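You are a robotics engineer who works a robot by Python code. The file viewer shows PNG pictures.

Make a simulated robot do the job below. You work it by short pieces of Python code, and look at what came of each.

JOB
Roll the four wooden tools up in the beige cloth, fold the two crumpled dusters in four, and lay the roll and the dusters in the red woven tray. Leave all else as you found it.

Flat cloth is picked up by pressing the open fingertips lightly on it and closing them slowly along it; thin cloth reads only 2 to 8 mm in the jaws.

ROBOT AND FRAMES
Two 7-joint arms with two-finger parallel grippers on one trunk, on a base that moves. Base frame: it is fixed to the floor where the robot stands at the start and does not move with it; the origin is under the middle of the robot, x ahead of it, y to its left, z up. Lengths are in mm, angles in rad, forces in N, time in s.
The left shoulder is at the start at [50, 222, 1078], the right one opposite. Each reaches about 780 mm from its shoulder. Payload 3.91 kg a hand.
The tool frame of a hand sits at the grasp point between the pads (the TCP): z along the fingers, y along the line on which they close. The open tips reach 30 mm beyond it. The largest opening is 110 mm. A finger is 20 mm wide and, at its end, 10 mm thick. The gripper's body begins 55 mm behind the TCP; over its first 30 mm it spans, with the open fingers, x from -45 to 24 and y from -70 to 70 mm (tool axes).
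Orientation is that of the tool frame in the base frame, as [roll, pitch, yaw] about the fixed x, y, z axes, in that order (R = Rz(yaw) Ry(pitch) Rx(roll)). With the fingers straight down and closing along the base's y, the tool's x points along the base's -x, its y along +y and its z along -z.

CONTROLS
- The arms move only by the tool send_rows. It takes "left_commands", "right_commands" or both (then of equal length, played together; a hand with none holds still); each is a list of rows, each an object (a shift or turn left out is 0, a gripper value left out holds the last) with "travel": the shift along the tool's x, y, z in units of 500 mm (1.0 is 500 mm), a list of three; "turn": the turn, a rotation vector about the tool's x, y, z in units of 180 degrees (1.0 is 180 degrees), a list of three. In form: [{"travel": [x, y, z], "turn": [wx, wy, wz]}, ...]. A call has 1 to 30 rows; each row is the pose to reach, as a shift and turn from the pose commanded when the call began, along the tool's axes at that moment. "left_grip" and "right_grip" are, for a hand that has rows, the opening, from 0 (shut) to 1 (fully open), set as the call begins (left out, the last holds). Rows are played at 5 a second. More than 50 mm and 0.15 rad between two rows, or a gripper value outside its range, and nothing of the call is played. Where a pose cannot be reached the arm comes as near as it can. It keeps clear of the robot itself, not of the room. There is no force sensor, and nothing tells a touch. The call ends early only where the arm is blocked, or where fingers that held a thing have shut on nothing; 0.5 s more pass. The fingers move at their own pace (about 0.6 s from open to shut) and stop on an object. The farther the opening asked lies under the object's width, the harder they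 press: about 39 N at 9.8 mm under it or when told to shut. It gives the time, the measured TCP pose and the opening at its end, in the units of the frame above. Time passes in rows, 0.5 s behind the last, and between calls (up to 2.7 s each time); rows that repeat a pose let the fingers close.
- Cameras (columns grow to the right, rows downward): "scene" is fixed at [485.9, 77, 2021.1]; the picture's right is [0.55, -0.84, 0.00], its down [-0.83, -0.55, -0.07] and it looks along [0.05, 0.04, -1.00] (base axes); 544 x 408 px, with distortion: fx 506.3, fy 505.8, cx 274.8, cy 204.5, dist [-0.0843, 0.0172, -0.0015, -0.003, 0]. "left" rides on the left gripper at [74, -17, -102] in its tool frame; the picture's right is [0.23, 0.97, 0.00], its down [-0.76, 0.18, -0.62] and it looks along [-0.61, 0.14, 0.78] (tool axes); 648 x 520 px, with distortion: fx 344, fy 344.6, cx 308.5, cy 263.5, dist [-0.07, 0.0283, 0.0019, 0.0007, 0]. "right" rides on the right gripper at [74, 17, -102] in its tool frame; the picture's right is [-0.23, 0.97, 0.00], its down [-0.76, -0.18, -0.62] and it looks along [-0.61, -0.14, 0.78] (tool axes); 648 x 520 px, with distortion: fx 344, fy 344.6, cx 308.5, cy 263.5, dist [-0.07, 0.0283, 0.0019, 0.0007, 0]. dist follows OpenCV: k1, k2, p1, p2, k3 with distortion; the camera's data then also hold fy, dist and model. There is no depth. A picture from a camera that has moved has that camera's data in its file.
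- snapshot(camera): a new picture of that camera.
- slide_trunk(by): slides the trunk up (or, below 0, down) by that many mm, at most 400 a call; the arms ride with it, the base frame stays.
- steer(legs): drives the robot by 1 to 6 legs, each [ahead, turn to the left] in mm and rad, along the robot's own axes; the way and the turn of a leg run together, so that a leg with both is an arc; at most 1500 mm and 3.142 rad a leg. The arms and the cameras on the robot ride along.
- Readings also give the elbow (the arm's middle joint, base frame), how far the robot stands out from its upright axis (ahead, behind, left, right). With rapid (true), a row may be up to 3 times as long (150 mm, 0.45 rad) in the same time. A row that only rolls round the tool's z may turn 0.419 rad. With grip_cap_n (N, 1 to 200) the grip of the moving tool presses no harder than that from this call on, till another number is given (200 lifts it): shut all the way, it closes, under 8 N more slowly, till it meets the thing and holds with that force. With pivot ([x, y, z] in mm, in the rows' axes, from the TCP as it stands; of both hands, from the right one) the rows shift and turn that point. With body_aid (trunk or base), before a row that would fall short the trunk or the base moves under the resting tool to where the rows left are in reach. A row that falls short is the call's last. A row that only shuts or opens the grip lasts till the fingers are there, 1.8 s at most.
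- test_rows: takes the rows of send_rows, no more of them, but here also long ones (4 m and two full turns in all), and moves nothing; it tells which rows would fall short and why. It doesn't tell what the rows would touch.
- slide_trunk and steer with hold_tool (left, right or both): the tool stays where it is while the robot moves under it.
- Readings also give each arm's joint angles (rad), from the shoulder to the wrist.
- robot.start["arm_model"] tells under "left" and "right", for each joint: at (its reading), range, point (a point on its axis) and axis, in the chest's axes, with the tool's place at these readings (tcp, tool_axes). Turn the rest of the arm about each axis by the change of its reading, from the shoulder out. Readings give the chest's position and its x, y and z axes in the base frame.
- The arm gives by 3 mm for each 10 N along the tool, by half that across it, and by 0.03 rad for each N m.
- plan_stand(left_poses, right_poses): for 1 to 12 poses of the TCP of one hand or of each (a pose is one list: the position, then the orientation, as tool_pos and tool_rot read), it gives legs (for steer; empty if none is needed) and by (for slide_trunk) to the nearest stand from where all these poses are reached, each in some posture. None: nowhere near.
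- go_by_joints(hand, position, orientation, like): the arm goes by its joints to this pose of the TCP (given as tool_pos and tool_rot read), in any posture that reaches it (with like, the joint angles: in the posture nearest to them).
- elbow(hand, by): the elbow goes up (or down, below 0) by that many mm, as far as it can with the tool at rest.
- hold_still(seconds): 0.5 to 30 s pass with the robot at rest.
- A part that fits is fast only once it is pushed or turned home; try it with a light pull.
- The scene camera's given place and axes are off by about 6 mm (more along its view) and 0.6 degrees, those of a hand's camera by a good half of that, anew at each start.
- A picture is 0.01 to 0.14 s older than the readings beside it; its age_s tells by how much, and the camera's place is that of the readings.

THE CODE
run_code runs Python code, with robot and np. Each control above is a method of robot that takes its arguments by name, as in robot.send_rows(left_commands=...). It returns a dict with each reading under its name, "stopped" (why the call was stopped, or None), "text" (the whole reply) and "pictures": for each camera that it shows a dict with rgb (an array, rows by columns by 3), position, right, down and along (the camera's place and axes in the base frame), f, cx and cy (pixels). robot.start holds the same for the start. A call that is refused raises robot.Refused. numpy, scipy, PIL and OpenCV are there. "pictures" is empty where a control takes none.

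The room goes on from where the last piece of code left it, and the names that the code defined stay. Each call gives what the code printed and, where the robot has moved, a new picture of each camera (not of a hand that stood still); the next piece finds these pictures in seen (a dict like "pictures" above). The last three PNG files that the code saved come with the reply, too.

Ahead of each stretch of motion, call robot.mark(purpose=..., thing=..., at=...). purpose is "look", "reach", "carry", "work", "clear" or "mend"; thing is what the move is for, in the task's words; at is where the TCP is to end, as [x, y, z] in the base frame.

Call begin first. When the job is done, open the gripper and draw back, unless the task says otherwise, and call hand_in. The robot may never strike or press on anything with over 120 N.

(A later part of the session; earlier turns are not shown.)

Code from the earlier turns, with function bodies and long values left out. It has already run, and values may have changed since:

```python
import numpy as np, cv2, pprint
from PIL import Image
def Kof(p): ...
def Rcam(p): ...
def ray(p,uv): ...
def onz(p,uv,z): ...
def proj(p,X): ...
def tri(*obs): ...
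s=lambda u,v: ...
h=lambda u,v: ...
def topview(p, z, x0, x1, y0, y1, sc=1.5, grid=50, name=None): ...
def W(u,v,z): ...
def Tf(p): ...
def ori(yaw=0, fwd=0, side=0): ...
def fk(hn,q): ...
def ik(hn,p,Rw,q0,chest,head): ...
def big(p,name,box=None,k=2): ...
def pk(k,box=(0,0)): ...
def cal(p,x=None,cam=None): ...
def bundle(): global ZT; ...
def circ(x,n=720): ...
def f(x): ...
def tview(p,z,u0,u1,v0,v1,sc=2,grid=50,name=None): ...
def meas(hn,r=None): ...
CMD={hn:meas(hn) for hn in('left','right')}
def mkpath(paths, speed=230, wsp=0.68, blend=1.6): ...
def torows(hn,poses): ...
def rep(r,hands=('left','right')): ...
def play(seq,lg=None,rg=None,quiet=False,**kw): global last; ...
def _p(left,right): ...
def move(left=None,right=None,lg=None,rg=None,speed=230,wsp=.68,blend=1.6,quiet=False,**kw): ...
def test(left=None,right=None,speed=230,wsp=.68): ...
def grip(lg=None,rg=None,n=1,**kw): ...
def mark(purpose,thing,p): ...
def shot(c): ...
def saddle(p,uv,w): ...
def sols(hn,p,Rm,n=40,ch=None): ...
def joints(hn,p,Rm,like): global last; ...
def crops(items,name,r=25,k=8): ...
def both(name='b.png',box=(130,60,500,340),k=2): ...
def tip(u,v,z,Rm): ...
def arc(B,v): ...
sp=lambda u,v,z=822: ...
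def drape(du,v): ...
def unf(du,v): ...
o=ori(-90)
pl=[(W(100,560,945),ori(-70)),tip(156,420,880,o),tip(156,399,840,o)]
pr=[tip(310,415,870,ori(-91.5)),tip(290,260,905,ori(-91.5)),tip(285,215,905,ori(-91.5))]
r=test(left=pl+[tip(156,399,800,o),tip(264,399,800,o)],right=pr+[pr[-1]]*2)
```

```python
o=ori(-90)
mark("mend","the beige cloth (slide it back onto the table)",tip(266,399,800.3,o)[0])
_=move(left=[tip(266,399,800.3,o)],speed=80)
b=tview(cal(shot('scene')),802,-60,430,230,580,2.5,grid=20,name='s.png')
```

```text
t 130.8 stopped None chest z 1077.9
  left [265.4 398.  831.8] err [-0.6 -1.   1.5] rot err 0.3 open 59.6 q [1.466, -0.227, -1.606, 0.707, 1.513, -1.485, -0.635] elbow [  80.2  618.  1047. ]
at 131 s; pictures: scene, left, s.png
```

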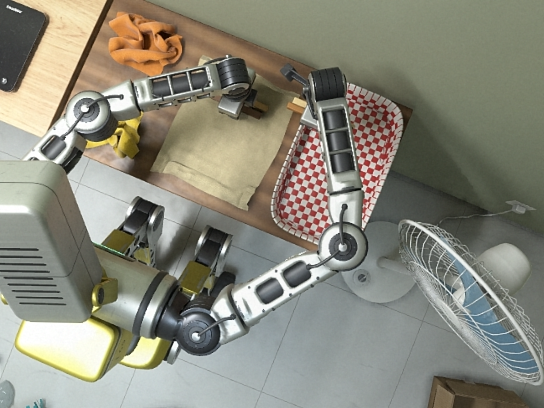

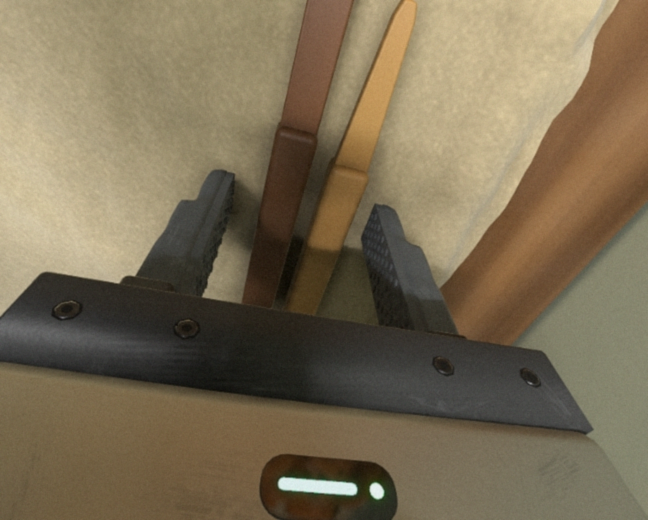

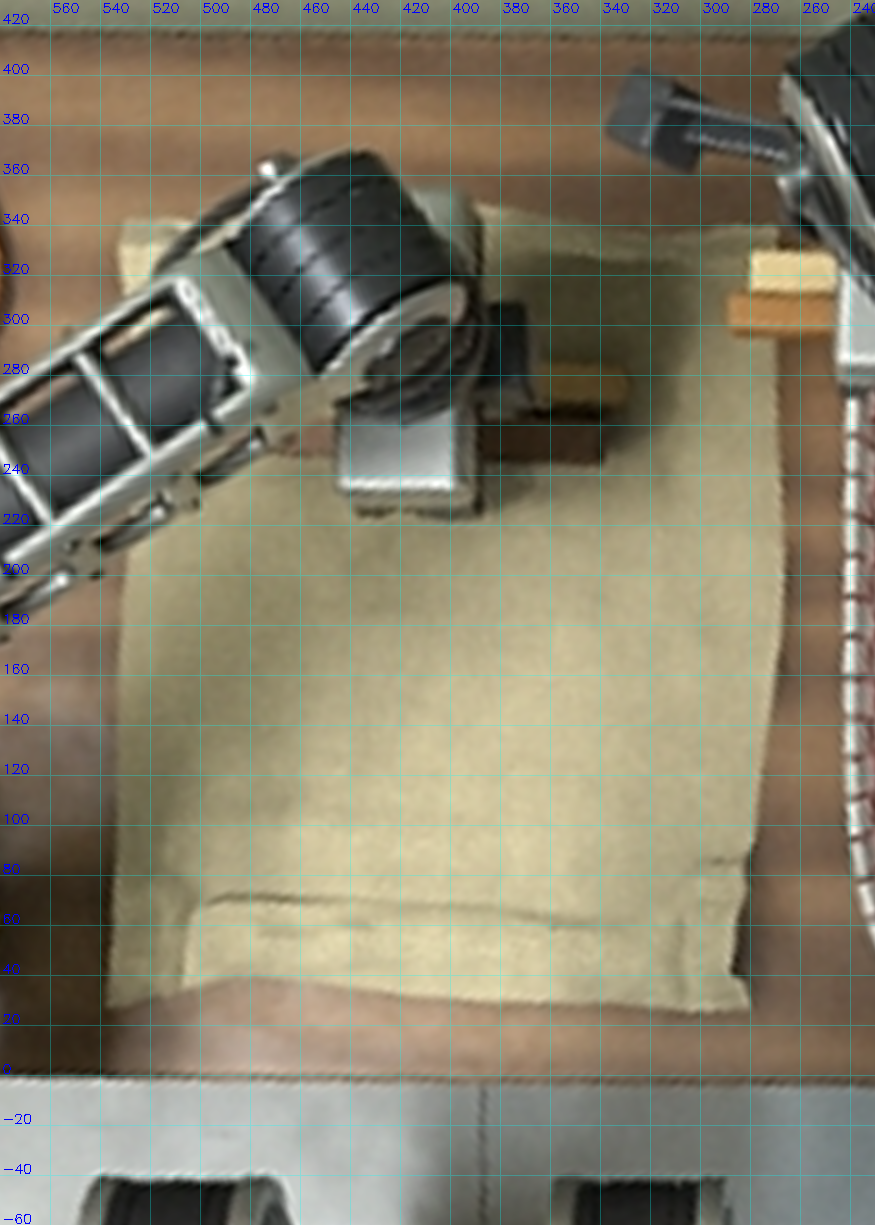

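```python
o=ori(-90)
mark("mend","the two wooden tools on the cloth",tip(265,399,805,o)[0])
_=move(left=[tip(265,399,805,o)],speed=40,blend=1,quiet=True)
_=grip(lg=0,grip_cap_n=10)
o2=ori(-90.5)
mark("carry","the two wooden tools, to the near end of the cloth",tip(156,399,805,o2)[0])
_=move(left=[tip(265,399,830,o),tip(156,399,830,o2),tip(156,399,805,o2)],speed=[100,180,70])
both(box=(100,0,560,340))
```

```text
t 136.8 stopped None chest z 1077.9
  left [264.7 398.  835.8] err [-0.3 -1.   0.8] rot err 0.2 open 31.4 q [1.473, -0.222, -1.6, 0.719, 1.513, -1.492, -0.628] elbow [  80.3  619.  1049. ]
t 138.9 stopped None chest z 1077.9
  left [155.8 399.2 835.6] err [-0.2  0.2  0.6] rot err 0.4 open 31.4 q [1.499, -0.014, -1.66, 1.4, 1.511, -1.468, -0.162] elbow [  92.1  679.8 1055. ]
at 139 s; pictures: scene, left, b.png
```

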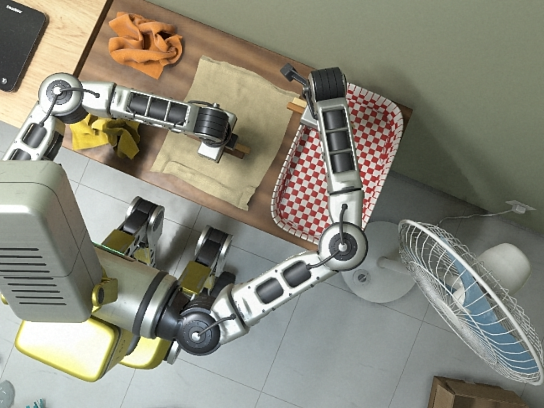

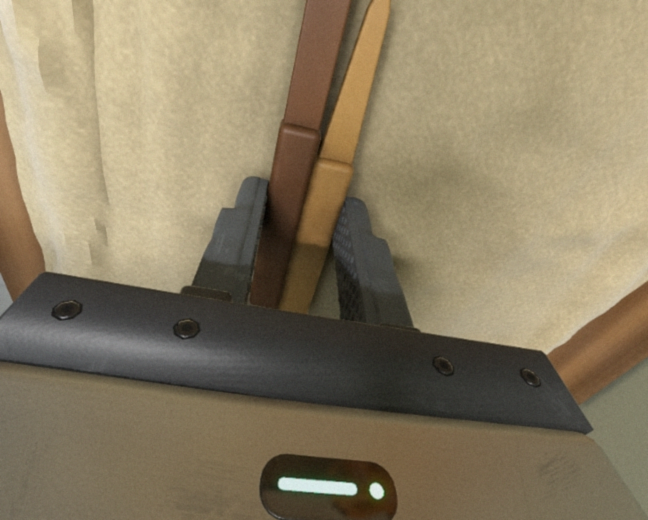

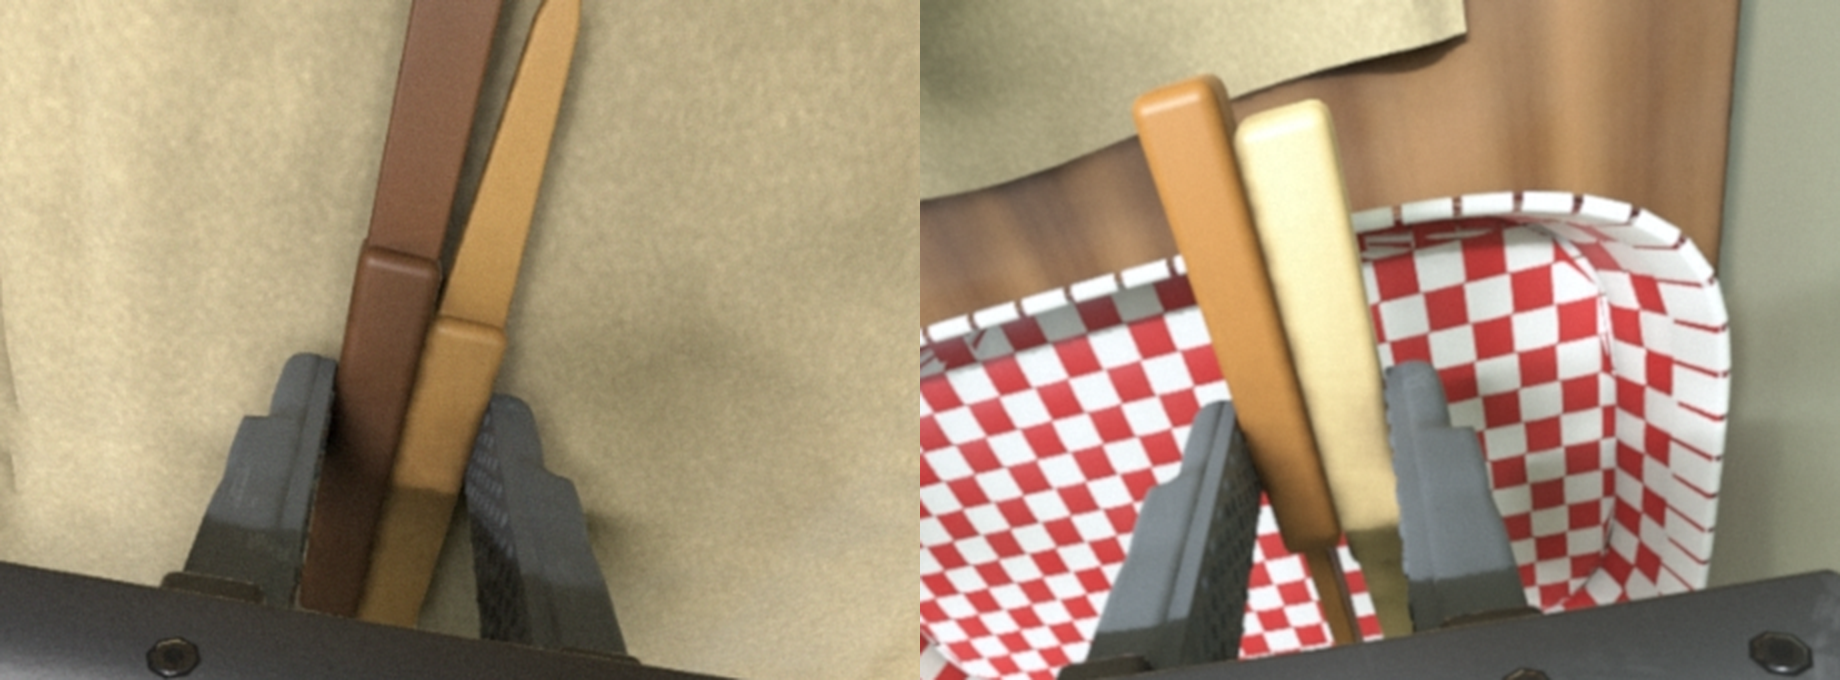

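```python
o=ori(-90);o2=ori(-90.5)
mark("clear","the two wooden tools on the cloth",tip(50,505,850,o)[0])
_=grip(lg=46,quiet=True)
mark("carry","the two wooden tools that fell out, onto the others",tip(156,405,818.5,o2)[0])
_=move(left=[tip(156,399,855,o2),tip(70,505,865,o),tip(52,510,850,o),tip(52,510,850,o),tip(52,510,850,o)],right=[CMD['right'],tip(240,290,890,ori(-91)),tip(160,400,862,o2),tip(156,405,838,o2),tip(156,405,818.5,o2)],speed=[130,200,200,120,50])
both(box=(100,0,560,340))
```

```text
t 142.6 stopped None chest z 1077.9
  left [ 52.  510.3 880.3] err [0.  0.3 0.3] rot err 0.4 open 45.5 q [1.576, 0.387, -1.604, 2.119, 1.564, -1.538, 0.159] elbow [  79.2  798.4 1079. ]
  right [155.7 405.5 848.3] err [-0.3  0.5 -0.2] rot err 0.2 open 29.4 q [1.648, 0.492, -1.792, 1.826, -1.553, 1.374, -0.236] elbow [  67.   136.8 1094. ]
at 143 s; pictures: scene, right, left, b.png
```

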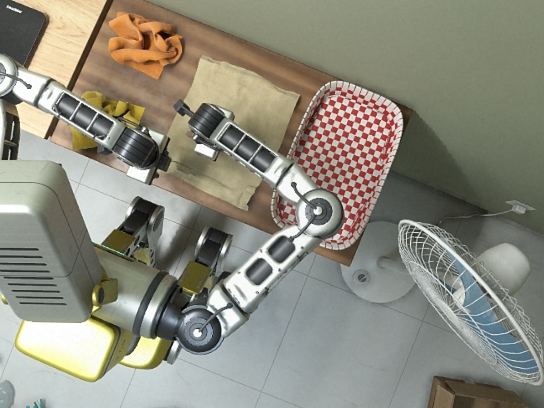

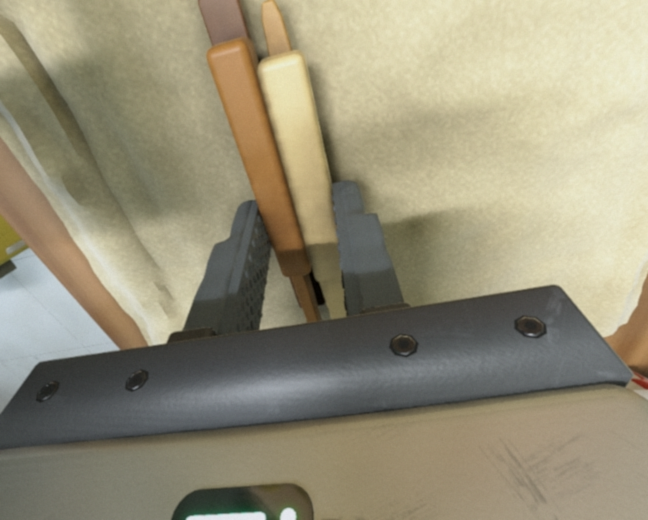

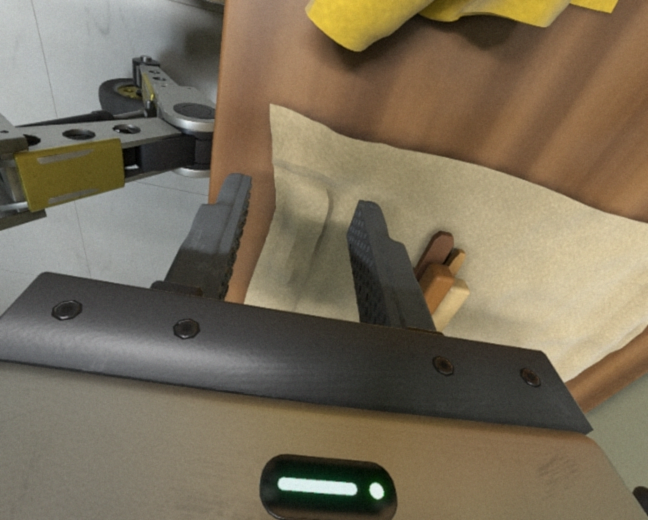

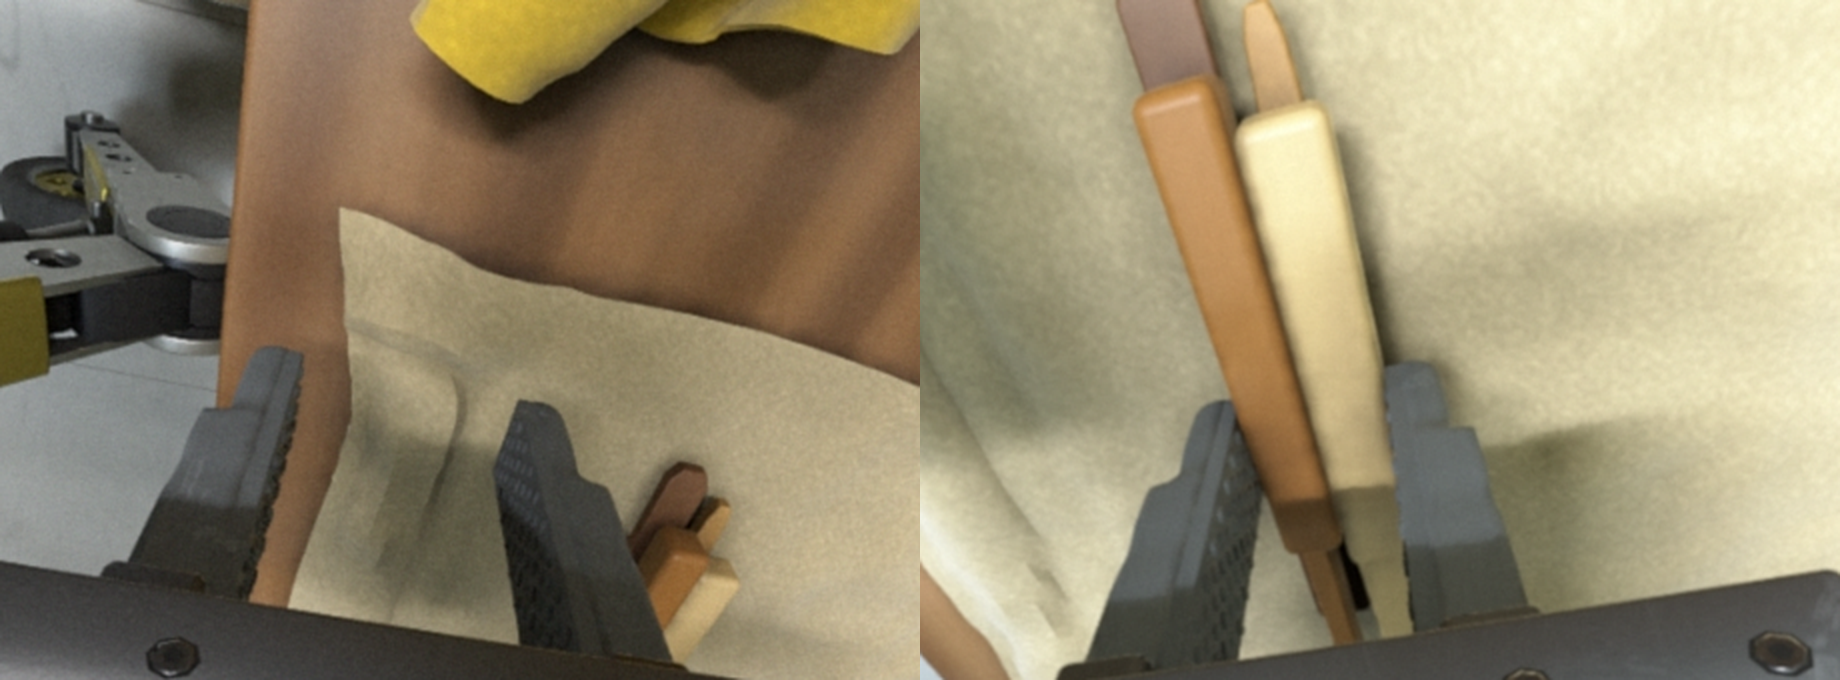

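```python
o=ori(-90)
mark("clear","the wooden tools",tip(156,405,860,o)[0])
_=grip(rg=44,quiet=True)
_=move(right=[tip(156,405,862,o)],speed=150,blend=1,quiet=True)
mark("reach","the beige cloth's near edge",tip(43.5,322,800,o)[0])
_=move(left=[tip(52.5,501,845,o),tip(52.5,501,815,o),tip(52.5,501,800.3,o)],right=[tip(43.5,322,850,o),tip(43.5,322,815,o),tip(43.5,322,800,o)],lg=25,rg=25,speed=[200,120,40])
_=grip(lg=0,rg=0,grip_cap_n=7)
both(box=(100,0,560,340))
b=tview(cal(shot('scene')),826,20,220,260,560,4,grid=20,name='s.png')
```

```text
t 146.4 stopped None chest z 1077.6
  left [ 52.3 501.2 831.4] err [-0.2  0.2  1.1] rot err 0.2 open 24.2 q [1.487, 0.349, -1.695, 2.077, 1.426, -1.477, 0.168] elbow [  81.1  786.9 1051. ]
  right [ 43.  321.7 831.1] err [-0.5 -0.3  1.1] rot err 0.3 open 25.0 q [1.651, 0.874, -1.897, 2.358, -1.728, 1.346, -0.077] elbow [   0.3   43.7 1088. ]
t 148.1 stopped None chest z 1077.5
  left [ 52.4 501.1 831.5] err [-0.1  0.1  1.2] rot err 0.4 open 4.8 q [1.487, 0.349, -1.693, 2.08, 1.422, -1.475, 0.171] elbow [  81.3  787.8 1051. ]
  right [ 43.1 322.4 831.1] err [-0.4  0.4  1.1] rot err 0.2 open 1.7 q [1.651, 0.869, -1.897, 2.354, -1.721, 1.349, -0.077] elbow [   1.4   44.5 1088. ]
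at 148 s; pictures: scene, right, left, b.png, s.png
```

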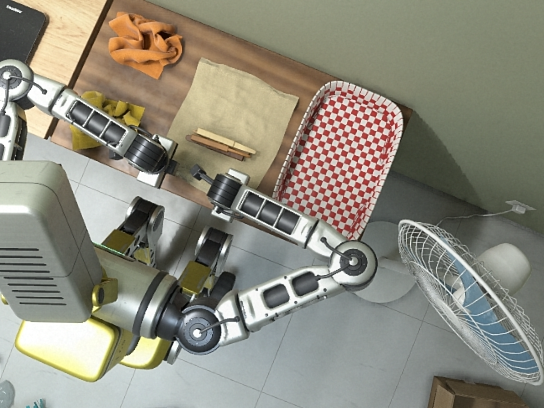

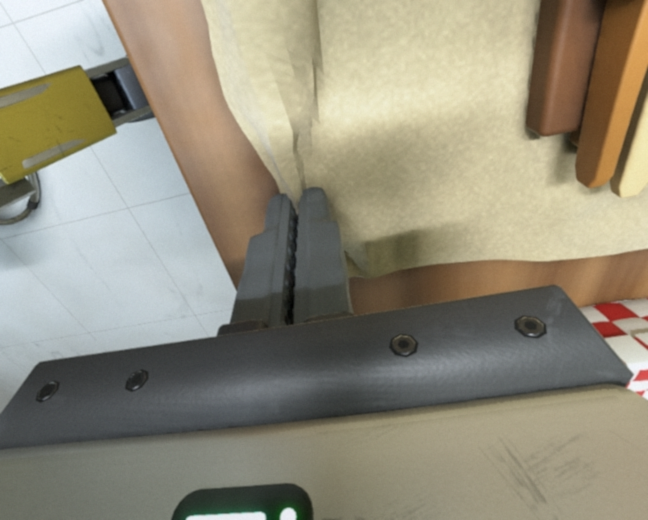

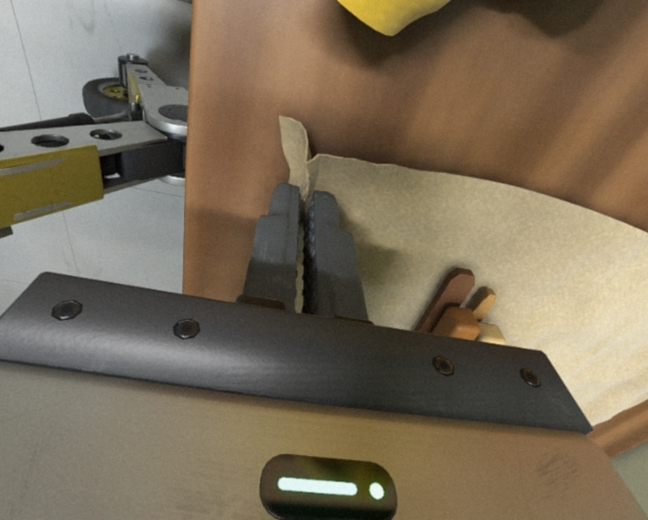

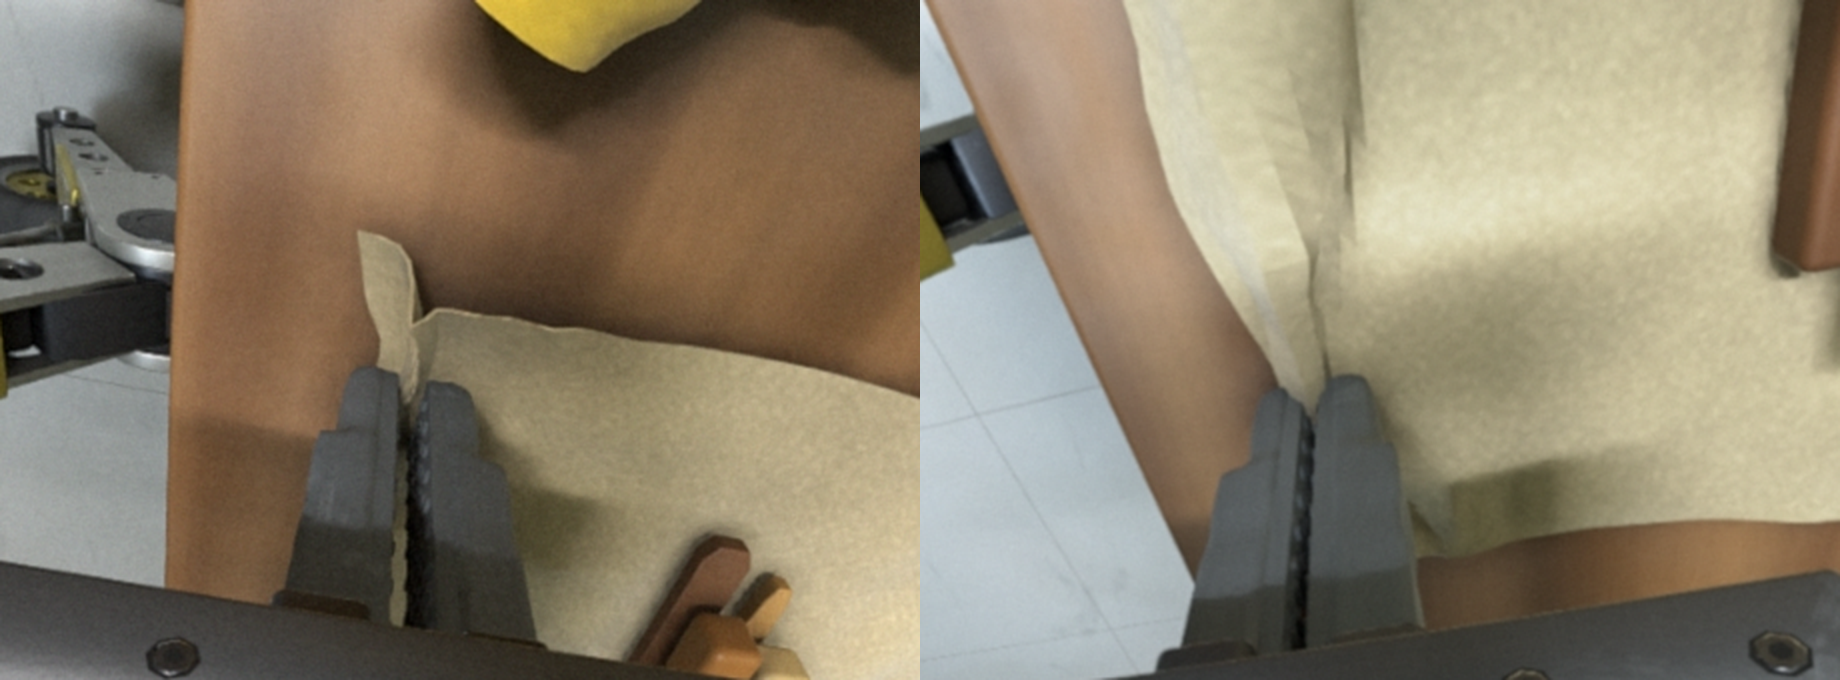

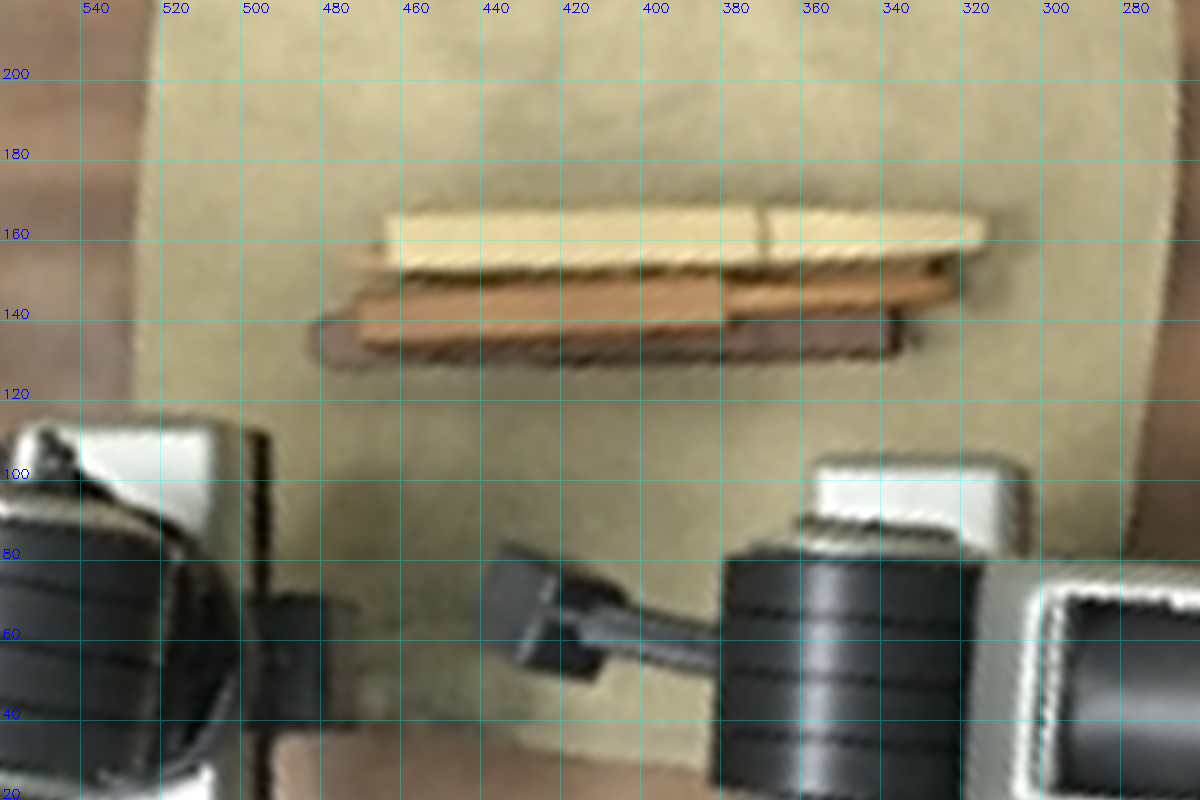

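```python
def arc2(du,v): return [tip(u+du,v,z,ori(-90,f)) for u,z,f in [(54,826,0),(76,853,-6),(108,869,-14),(142,864,-24),(166,848,-32),(177,837,-36)]]
pl,pr=arc2(0,501),arc2(0,322);pl[0]=tip(61,501,826,ori(-90));pl[1]=tip(81,501,851,ori(-90,-6));pl[-1]=tip(172,501,835,ori(-90,-36));pl[-2]=tip(162,501,846,ori(-90,-32))
r=test(left=pl,right=pr)
if 'every row is in reach' in r['text']:
    mark("work","the beige cloth (turn its edge over the tools)",pr[-1][0])
    _=move(left=pl,right=pr,speed=90,grip_cap_n=20)
    both(box=(100,0,560,340))
    b=tview(cal(shot('scene')),826,60,240,260,560,4,grid=20,name='s.png')
```

```text
7 rows: every row is in reach
t 151.5 stopped None chest z 1077.3
  left [189.3 500.5 859.8] err [-0.3 -0.5  0.5] rot err 0.5 open 2.0 q [1.445, 0.051, -1.569, 0.878, 1.951, -1.899, -0.682] elbow [  91.7  699.3 1040. ]
  right [193.8 321.7 861.5] err [-0.8 -0.3  0.2] rot err 0.3 open 1.9 q [1.571, 0.421, -1.799, 1.124, -1.07, 1.847, -0.859] elbow [  74.9  156.7 1073. ]
at 151 s; pictures: scene, right, left, b.png, s.png
```

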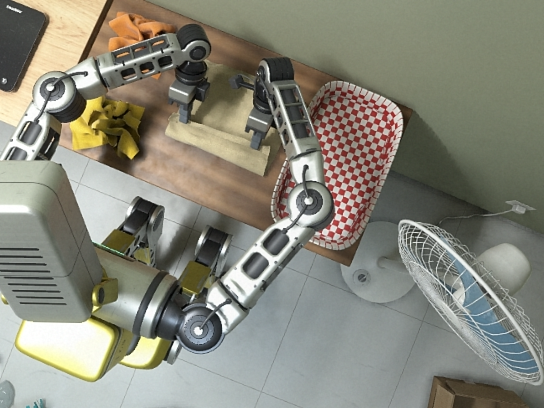

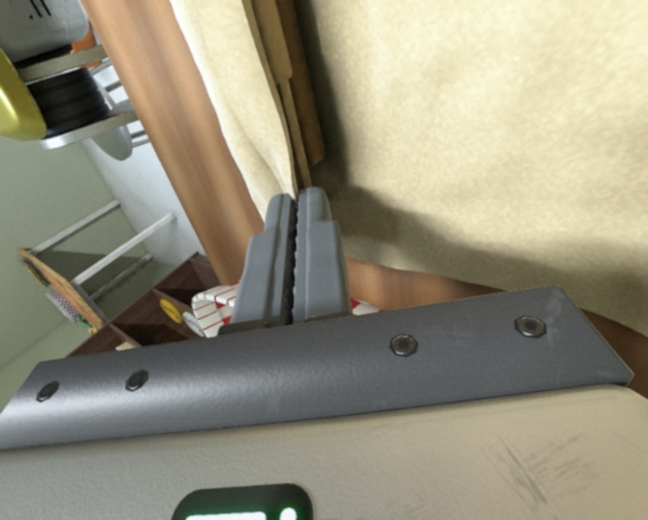

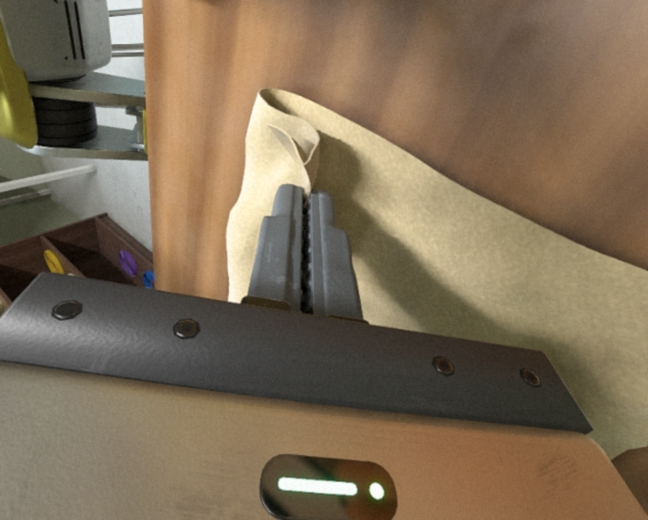

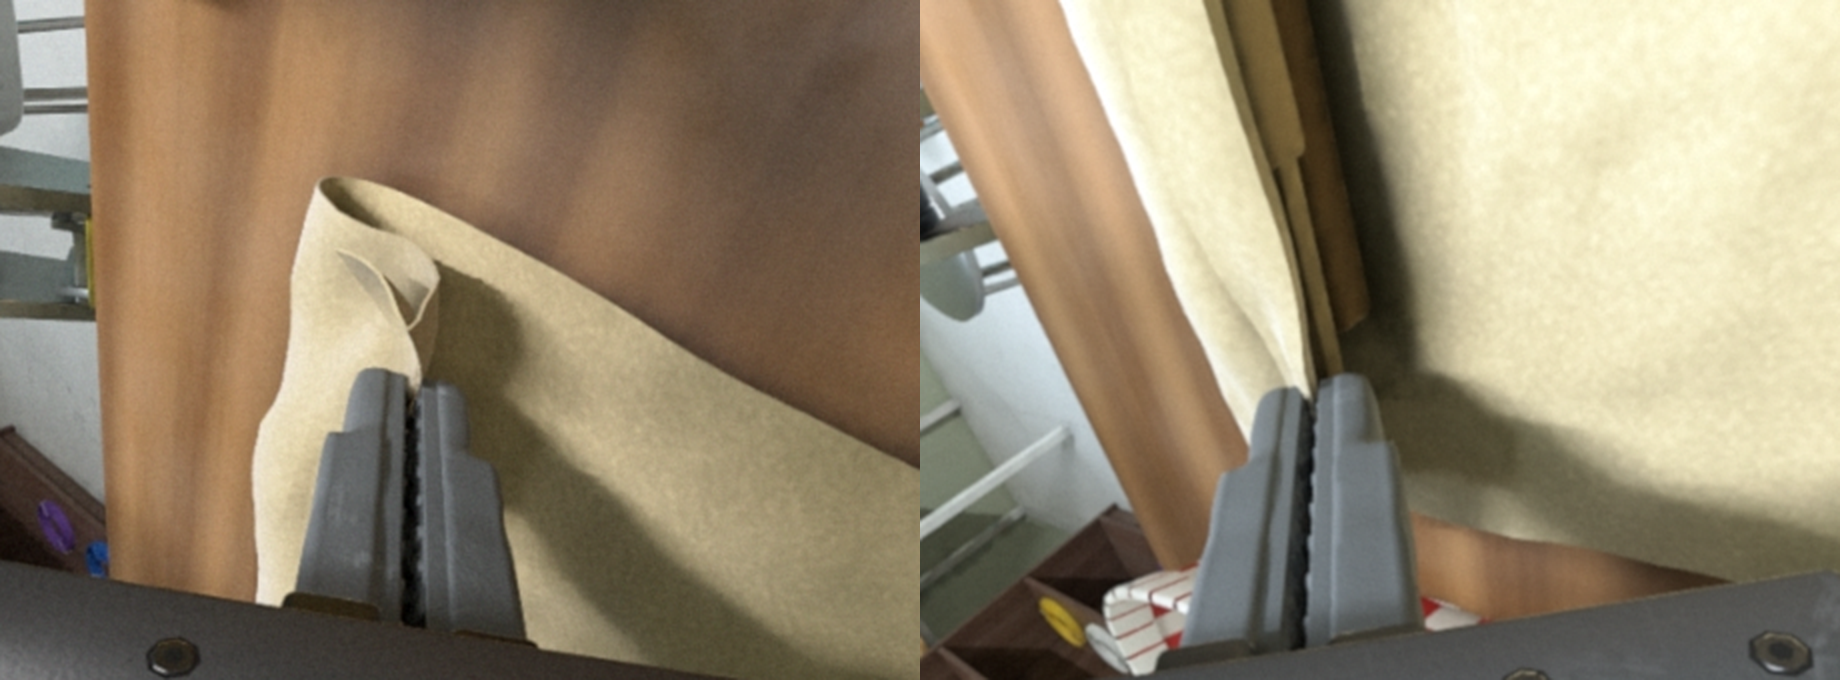

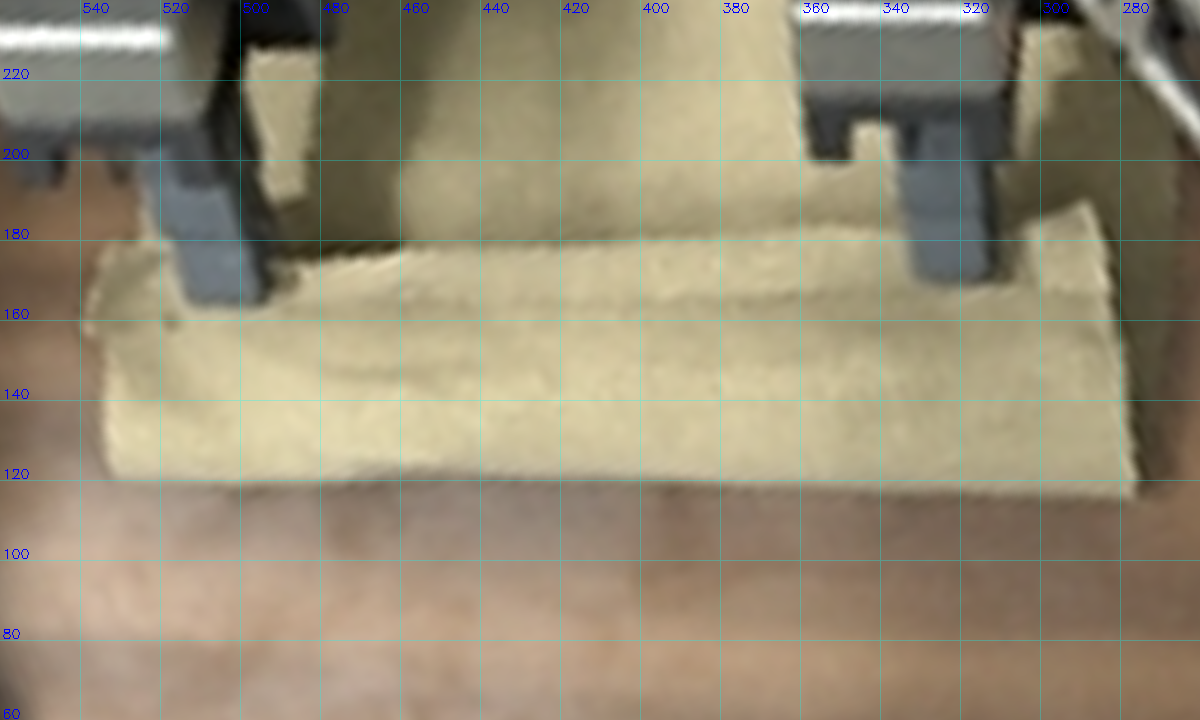

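```python
o=ori(-90,-27)
mark("work","the beige cloth (turn its edge over the tools)",tip(203,322,815,o)[0])
_=move(left=[tip(188,501,830,ori(-90,-31)),tip(198,501,815,o)],right=[tip(193,322,831,ori(-90,-31)),tip(203,322,815,o)],speed=50)
both(box=(100,0,560,340))
b=tview(cal(shot('scene')),820,60,240,260,560,4,grid=20,name='s.png')
```

```text
t 153.0 stopped None chest z 1077.3
  left [211.2 500.7 842.2] err [-0.5 -0.3  0.5] rot err 0.2 open 2.0 q [1.449, 0.058, -1.59, 0.897, 1.845, -1.787, -0.707] elbow [  92.1  701.2 1041. ]
  right [216.6 321.6 841.8] err [ 0.  -0.4  0.1] rot err 0.3 open 1.9 q [1.564, 0.424, -1.805, 1.134, -1.173, 1.719, -0.885] elbow [  74.6  154.7 1071. ]
at 153 s; pictures: scene, right, left, b.png, s.png
```

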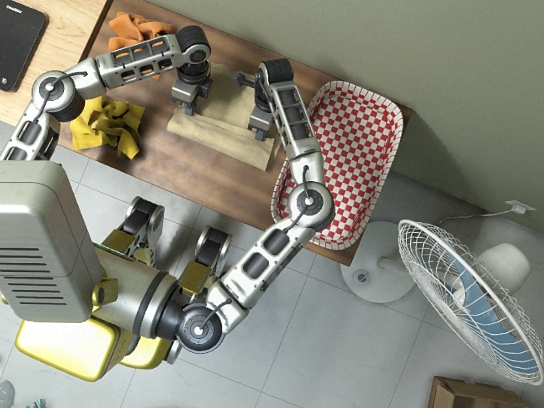

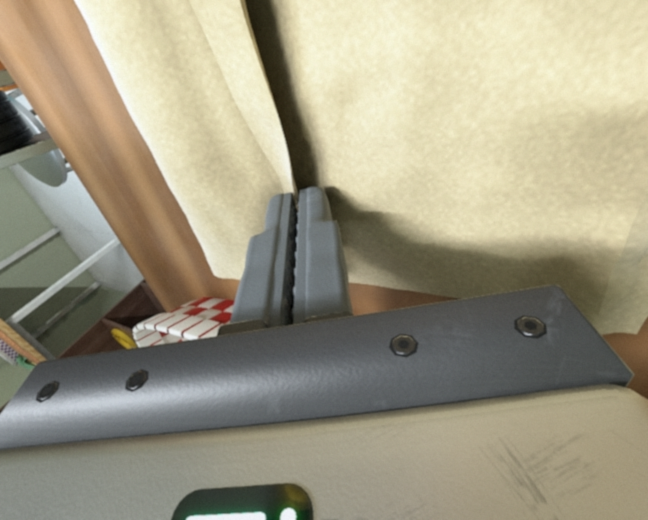

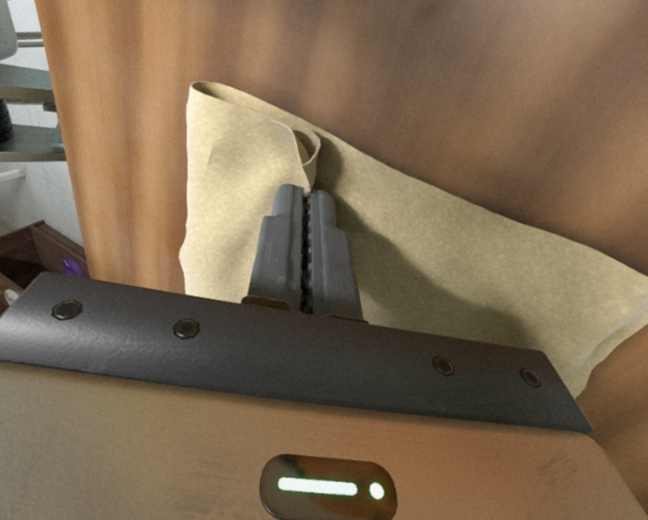

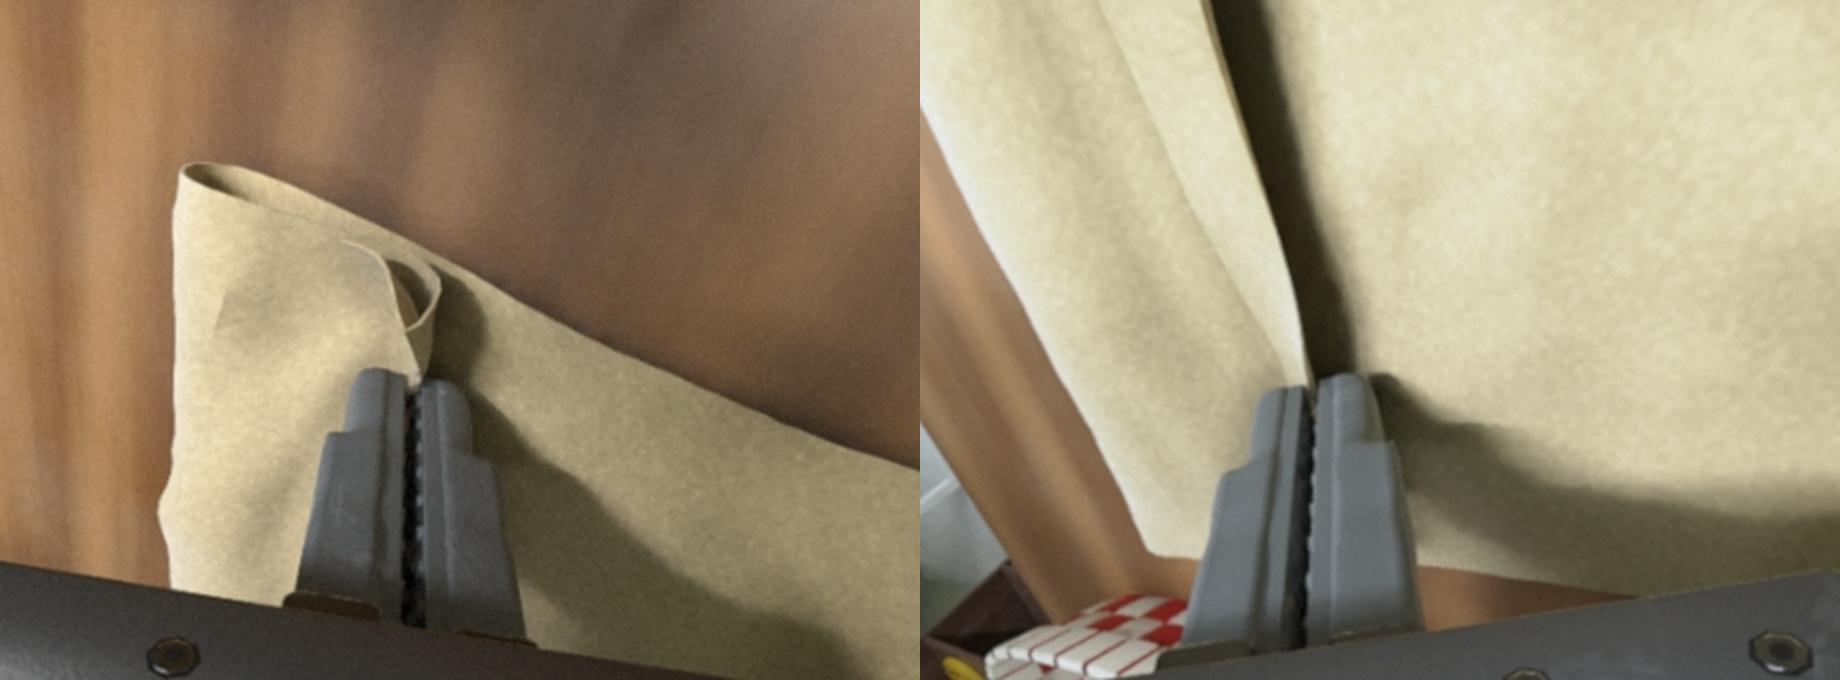

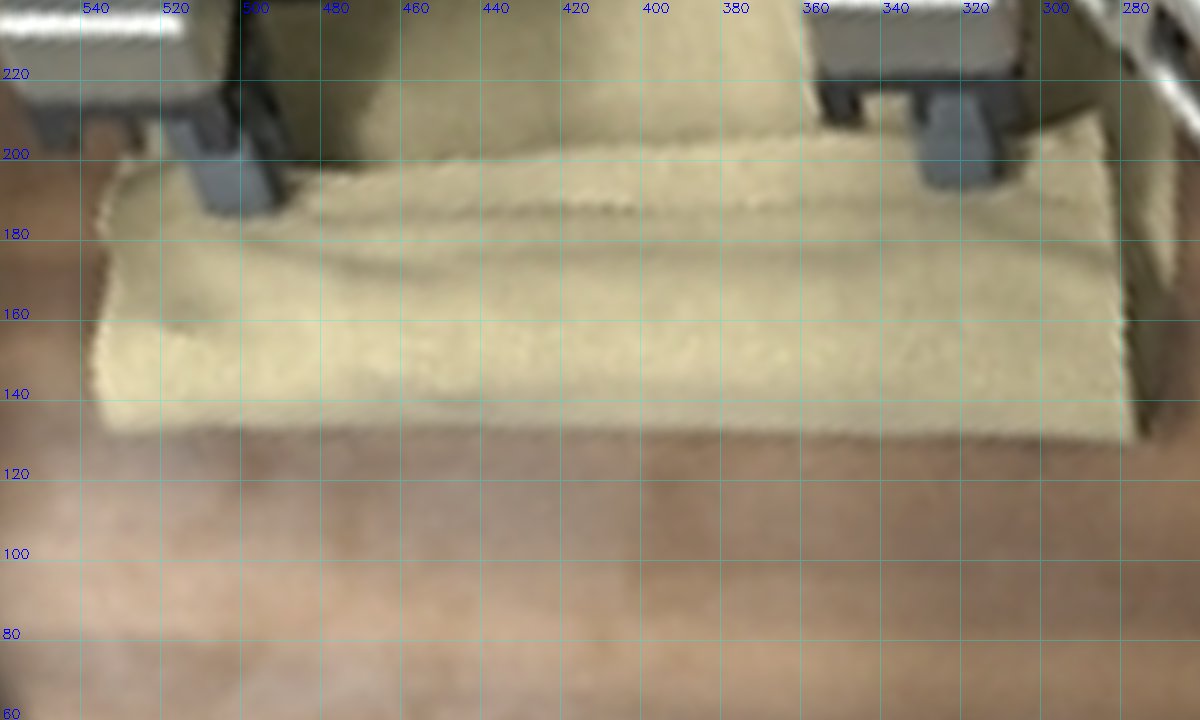

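```python
o=ori(-90,-27)
mark("clear","the beige cloth's edge",tip(235,322,817,ori(-90,-18))[0])
_=move(left=[tip(200,501,815,o),tip(230,501,816,ori(-90,-18))],right=[tip(205,322,815,o),tip(235,322,816,ori(-90,-18))],lg=18,rg=18,speed=[5,70],quiet=True)
o=ori(-90,0)
mark("reach","the beige cloth's far edge",tip(312,316,838,o)[0])
_=move(left=[tip(270,497,845,ori(-90,-8)),tip(321,491,838,o)],right=[tip(270,320,845,ori(-90,-8)),tip(312,316,838,o)],lg=25,rg=25)
a=tview(cal(shot('right')),801.5,180,380,240,400,4,grid=20);b=tview(cal(shot('left')),801.5,180,380,410,570,4,grid=20)
Image.fromarray(np.hstack([b,a])).save('top.png')
b=tview(cal(shot('scene')),815,60,260,260,560,4,grid=20,name='s.png')
```

```text
t 156.1 stopped None chest z 1077.9
  left [320.9 489.9 868.7] err [-0.1 -1.1  0.7] rot err 0.5 open 25.0 q [1.569, -0.068, -1.672, 0.651, 1.655, -1.51, -0.862] elbow [  92.2  664.6 1075. ]
  right [312.1 315.2 867.6] err [ 0.1 -0.8 -0.4] rot err 0.3 open 25.0 q [1.658, 0.419, -1.819, 1.1, -1.398, 1.421, -0.918] elbow [  74.9  156.7 1098. ]
at 156 s; pictures: scene, right, left, top.png, s.png
```

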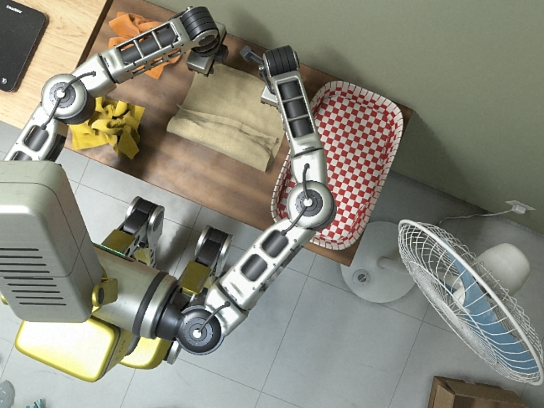

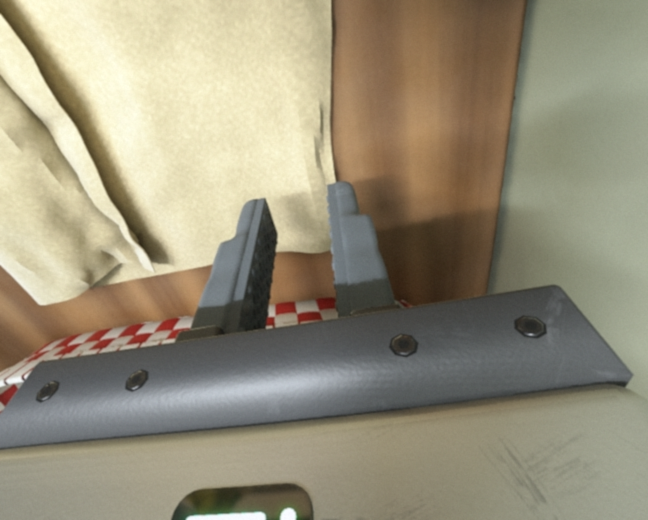

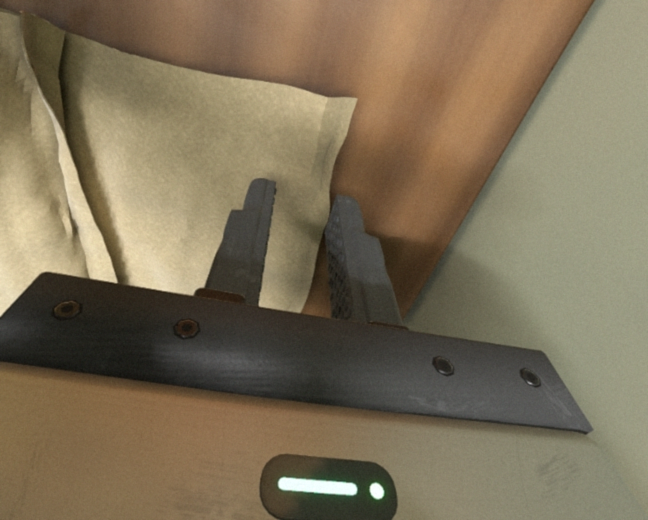

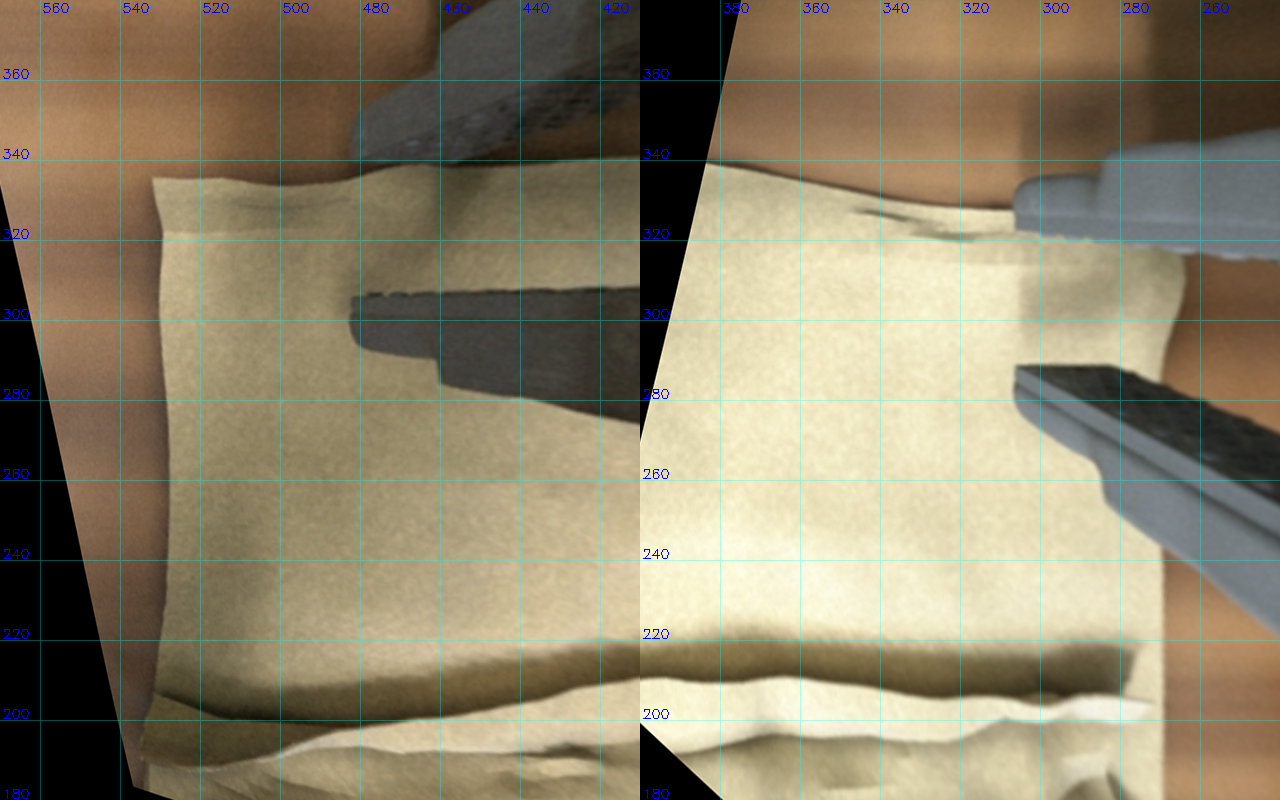

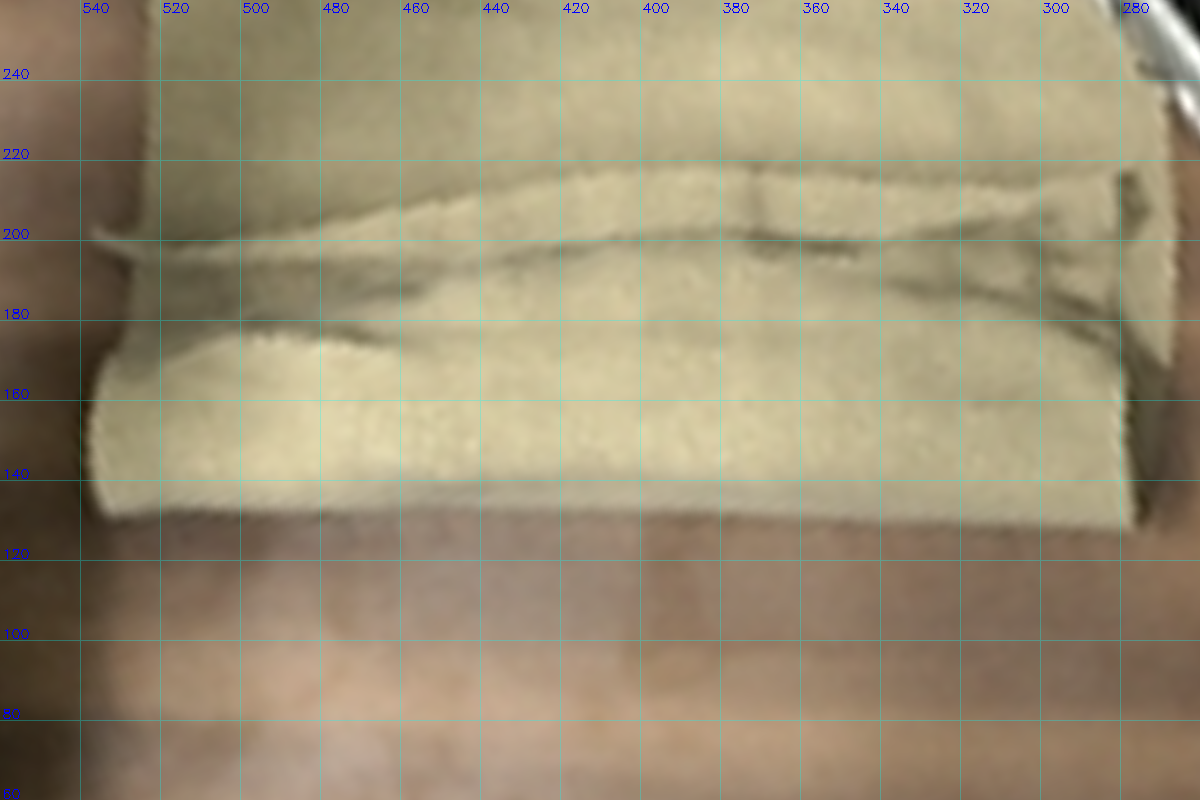

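```python
o=ori(-90,0)
mark("reach","the beige cloth's far edge",tip(312,316,800,o)[0])
_=move(left=[tip(318.5,491,812,o),tip(318.5,491,800.8,o)],right=[tip(312,316,812,o),tip(312,316,800,o)],speed=[120,40])
_=grip(lg=0,rg=0,grip_cap_n=7)
b=tview(cal(shot('scene')),815,60,260,260,560,4,grid=20,name='s.png')
```

```text
t 157.4 stopped None chest z 1078.0
  left [318.1 490.5 831.9] err [-0.4 -0.5  1.1] rot err 0.4 open 25.0 q [1.501, -0.065, -1.681, 0.656, 1.614, -1.45, -0.855] elbow [  91.2  664.7 1055. ]
  right [312.  315.5 831. ] err [-0.  -0.5  1. ] rot err 0.1 open 24.8 q [1.592, 0.407, -1.833, 1.079, -1.428, 1.358, -0.922] elbow [  76.5  159.4 1079. ]
t 159.0 stopped None chest z 1077.9
  left [318.5 490.1 831.8] err [-0.  -0.9  1. ] rot err 0.6 open 3.0 q [1.499, -0.066, -1.677, 0.649, 1.616, -1.45, -0.859] elbow [  91.2  664.7 1055. ]
  right [311.9 316.4 831. ] err [-0.1  0.4  1. ] rot err 0.0 open 1.7 q [1.593, 0.405, -1.834, 1.08, -1.429, 1.358, -0.916] elbow [  76.7  160.4 1079. ]
at 159 s; pictures: scene, right, left, s.png
```

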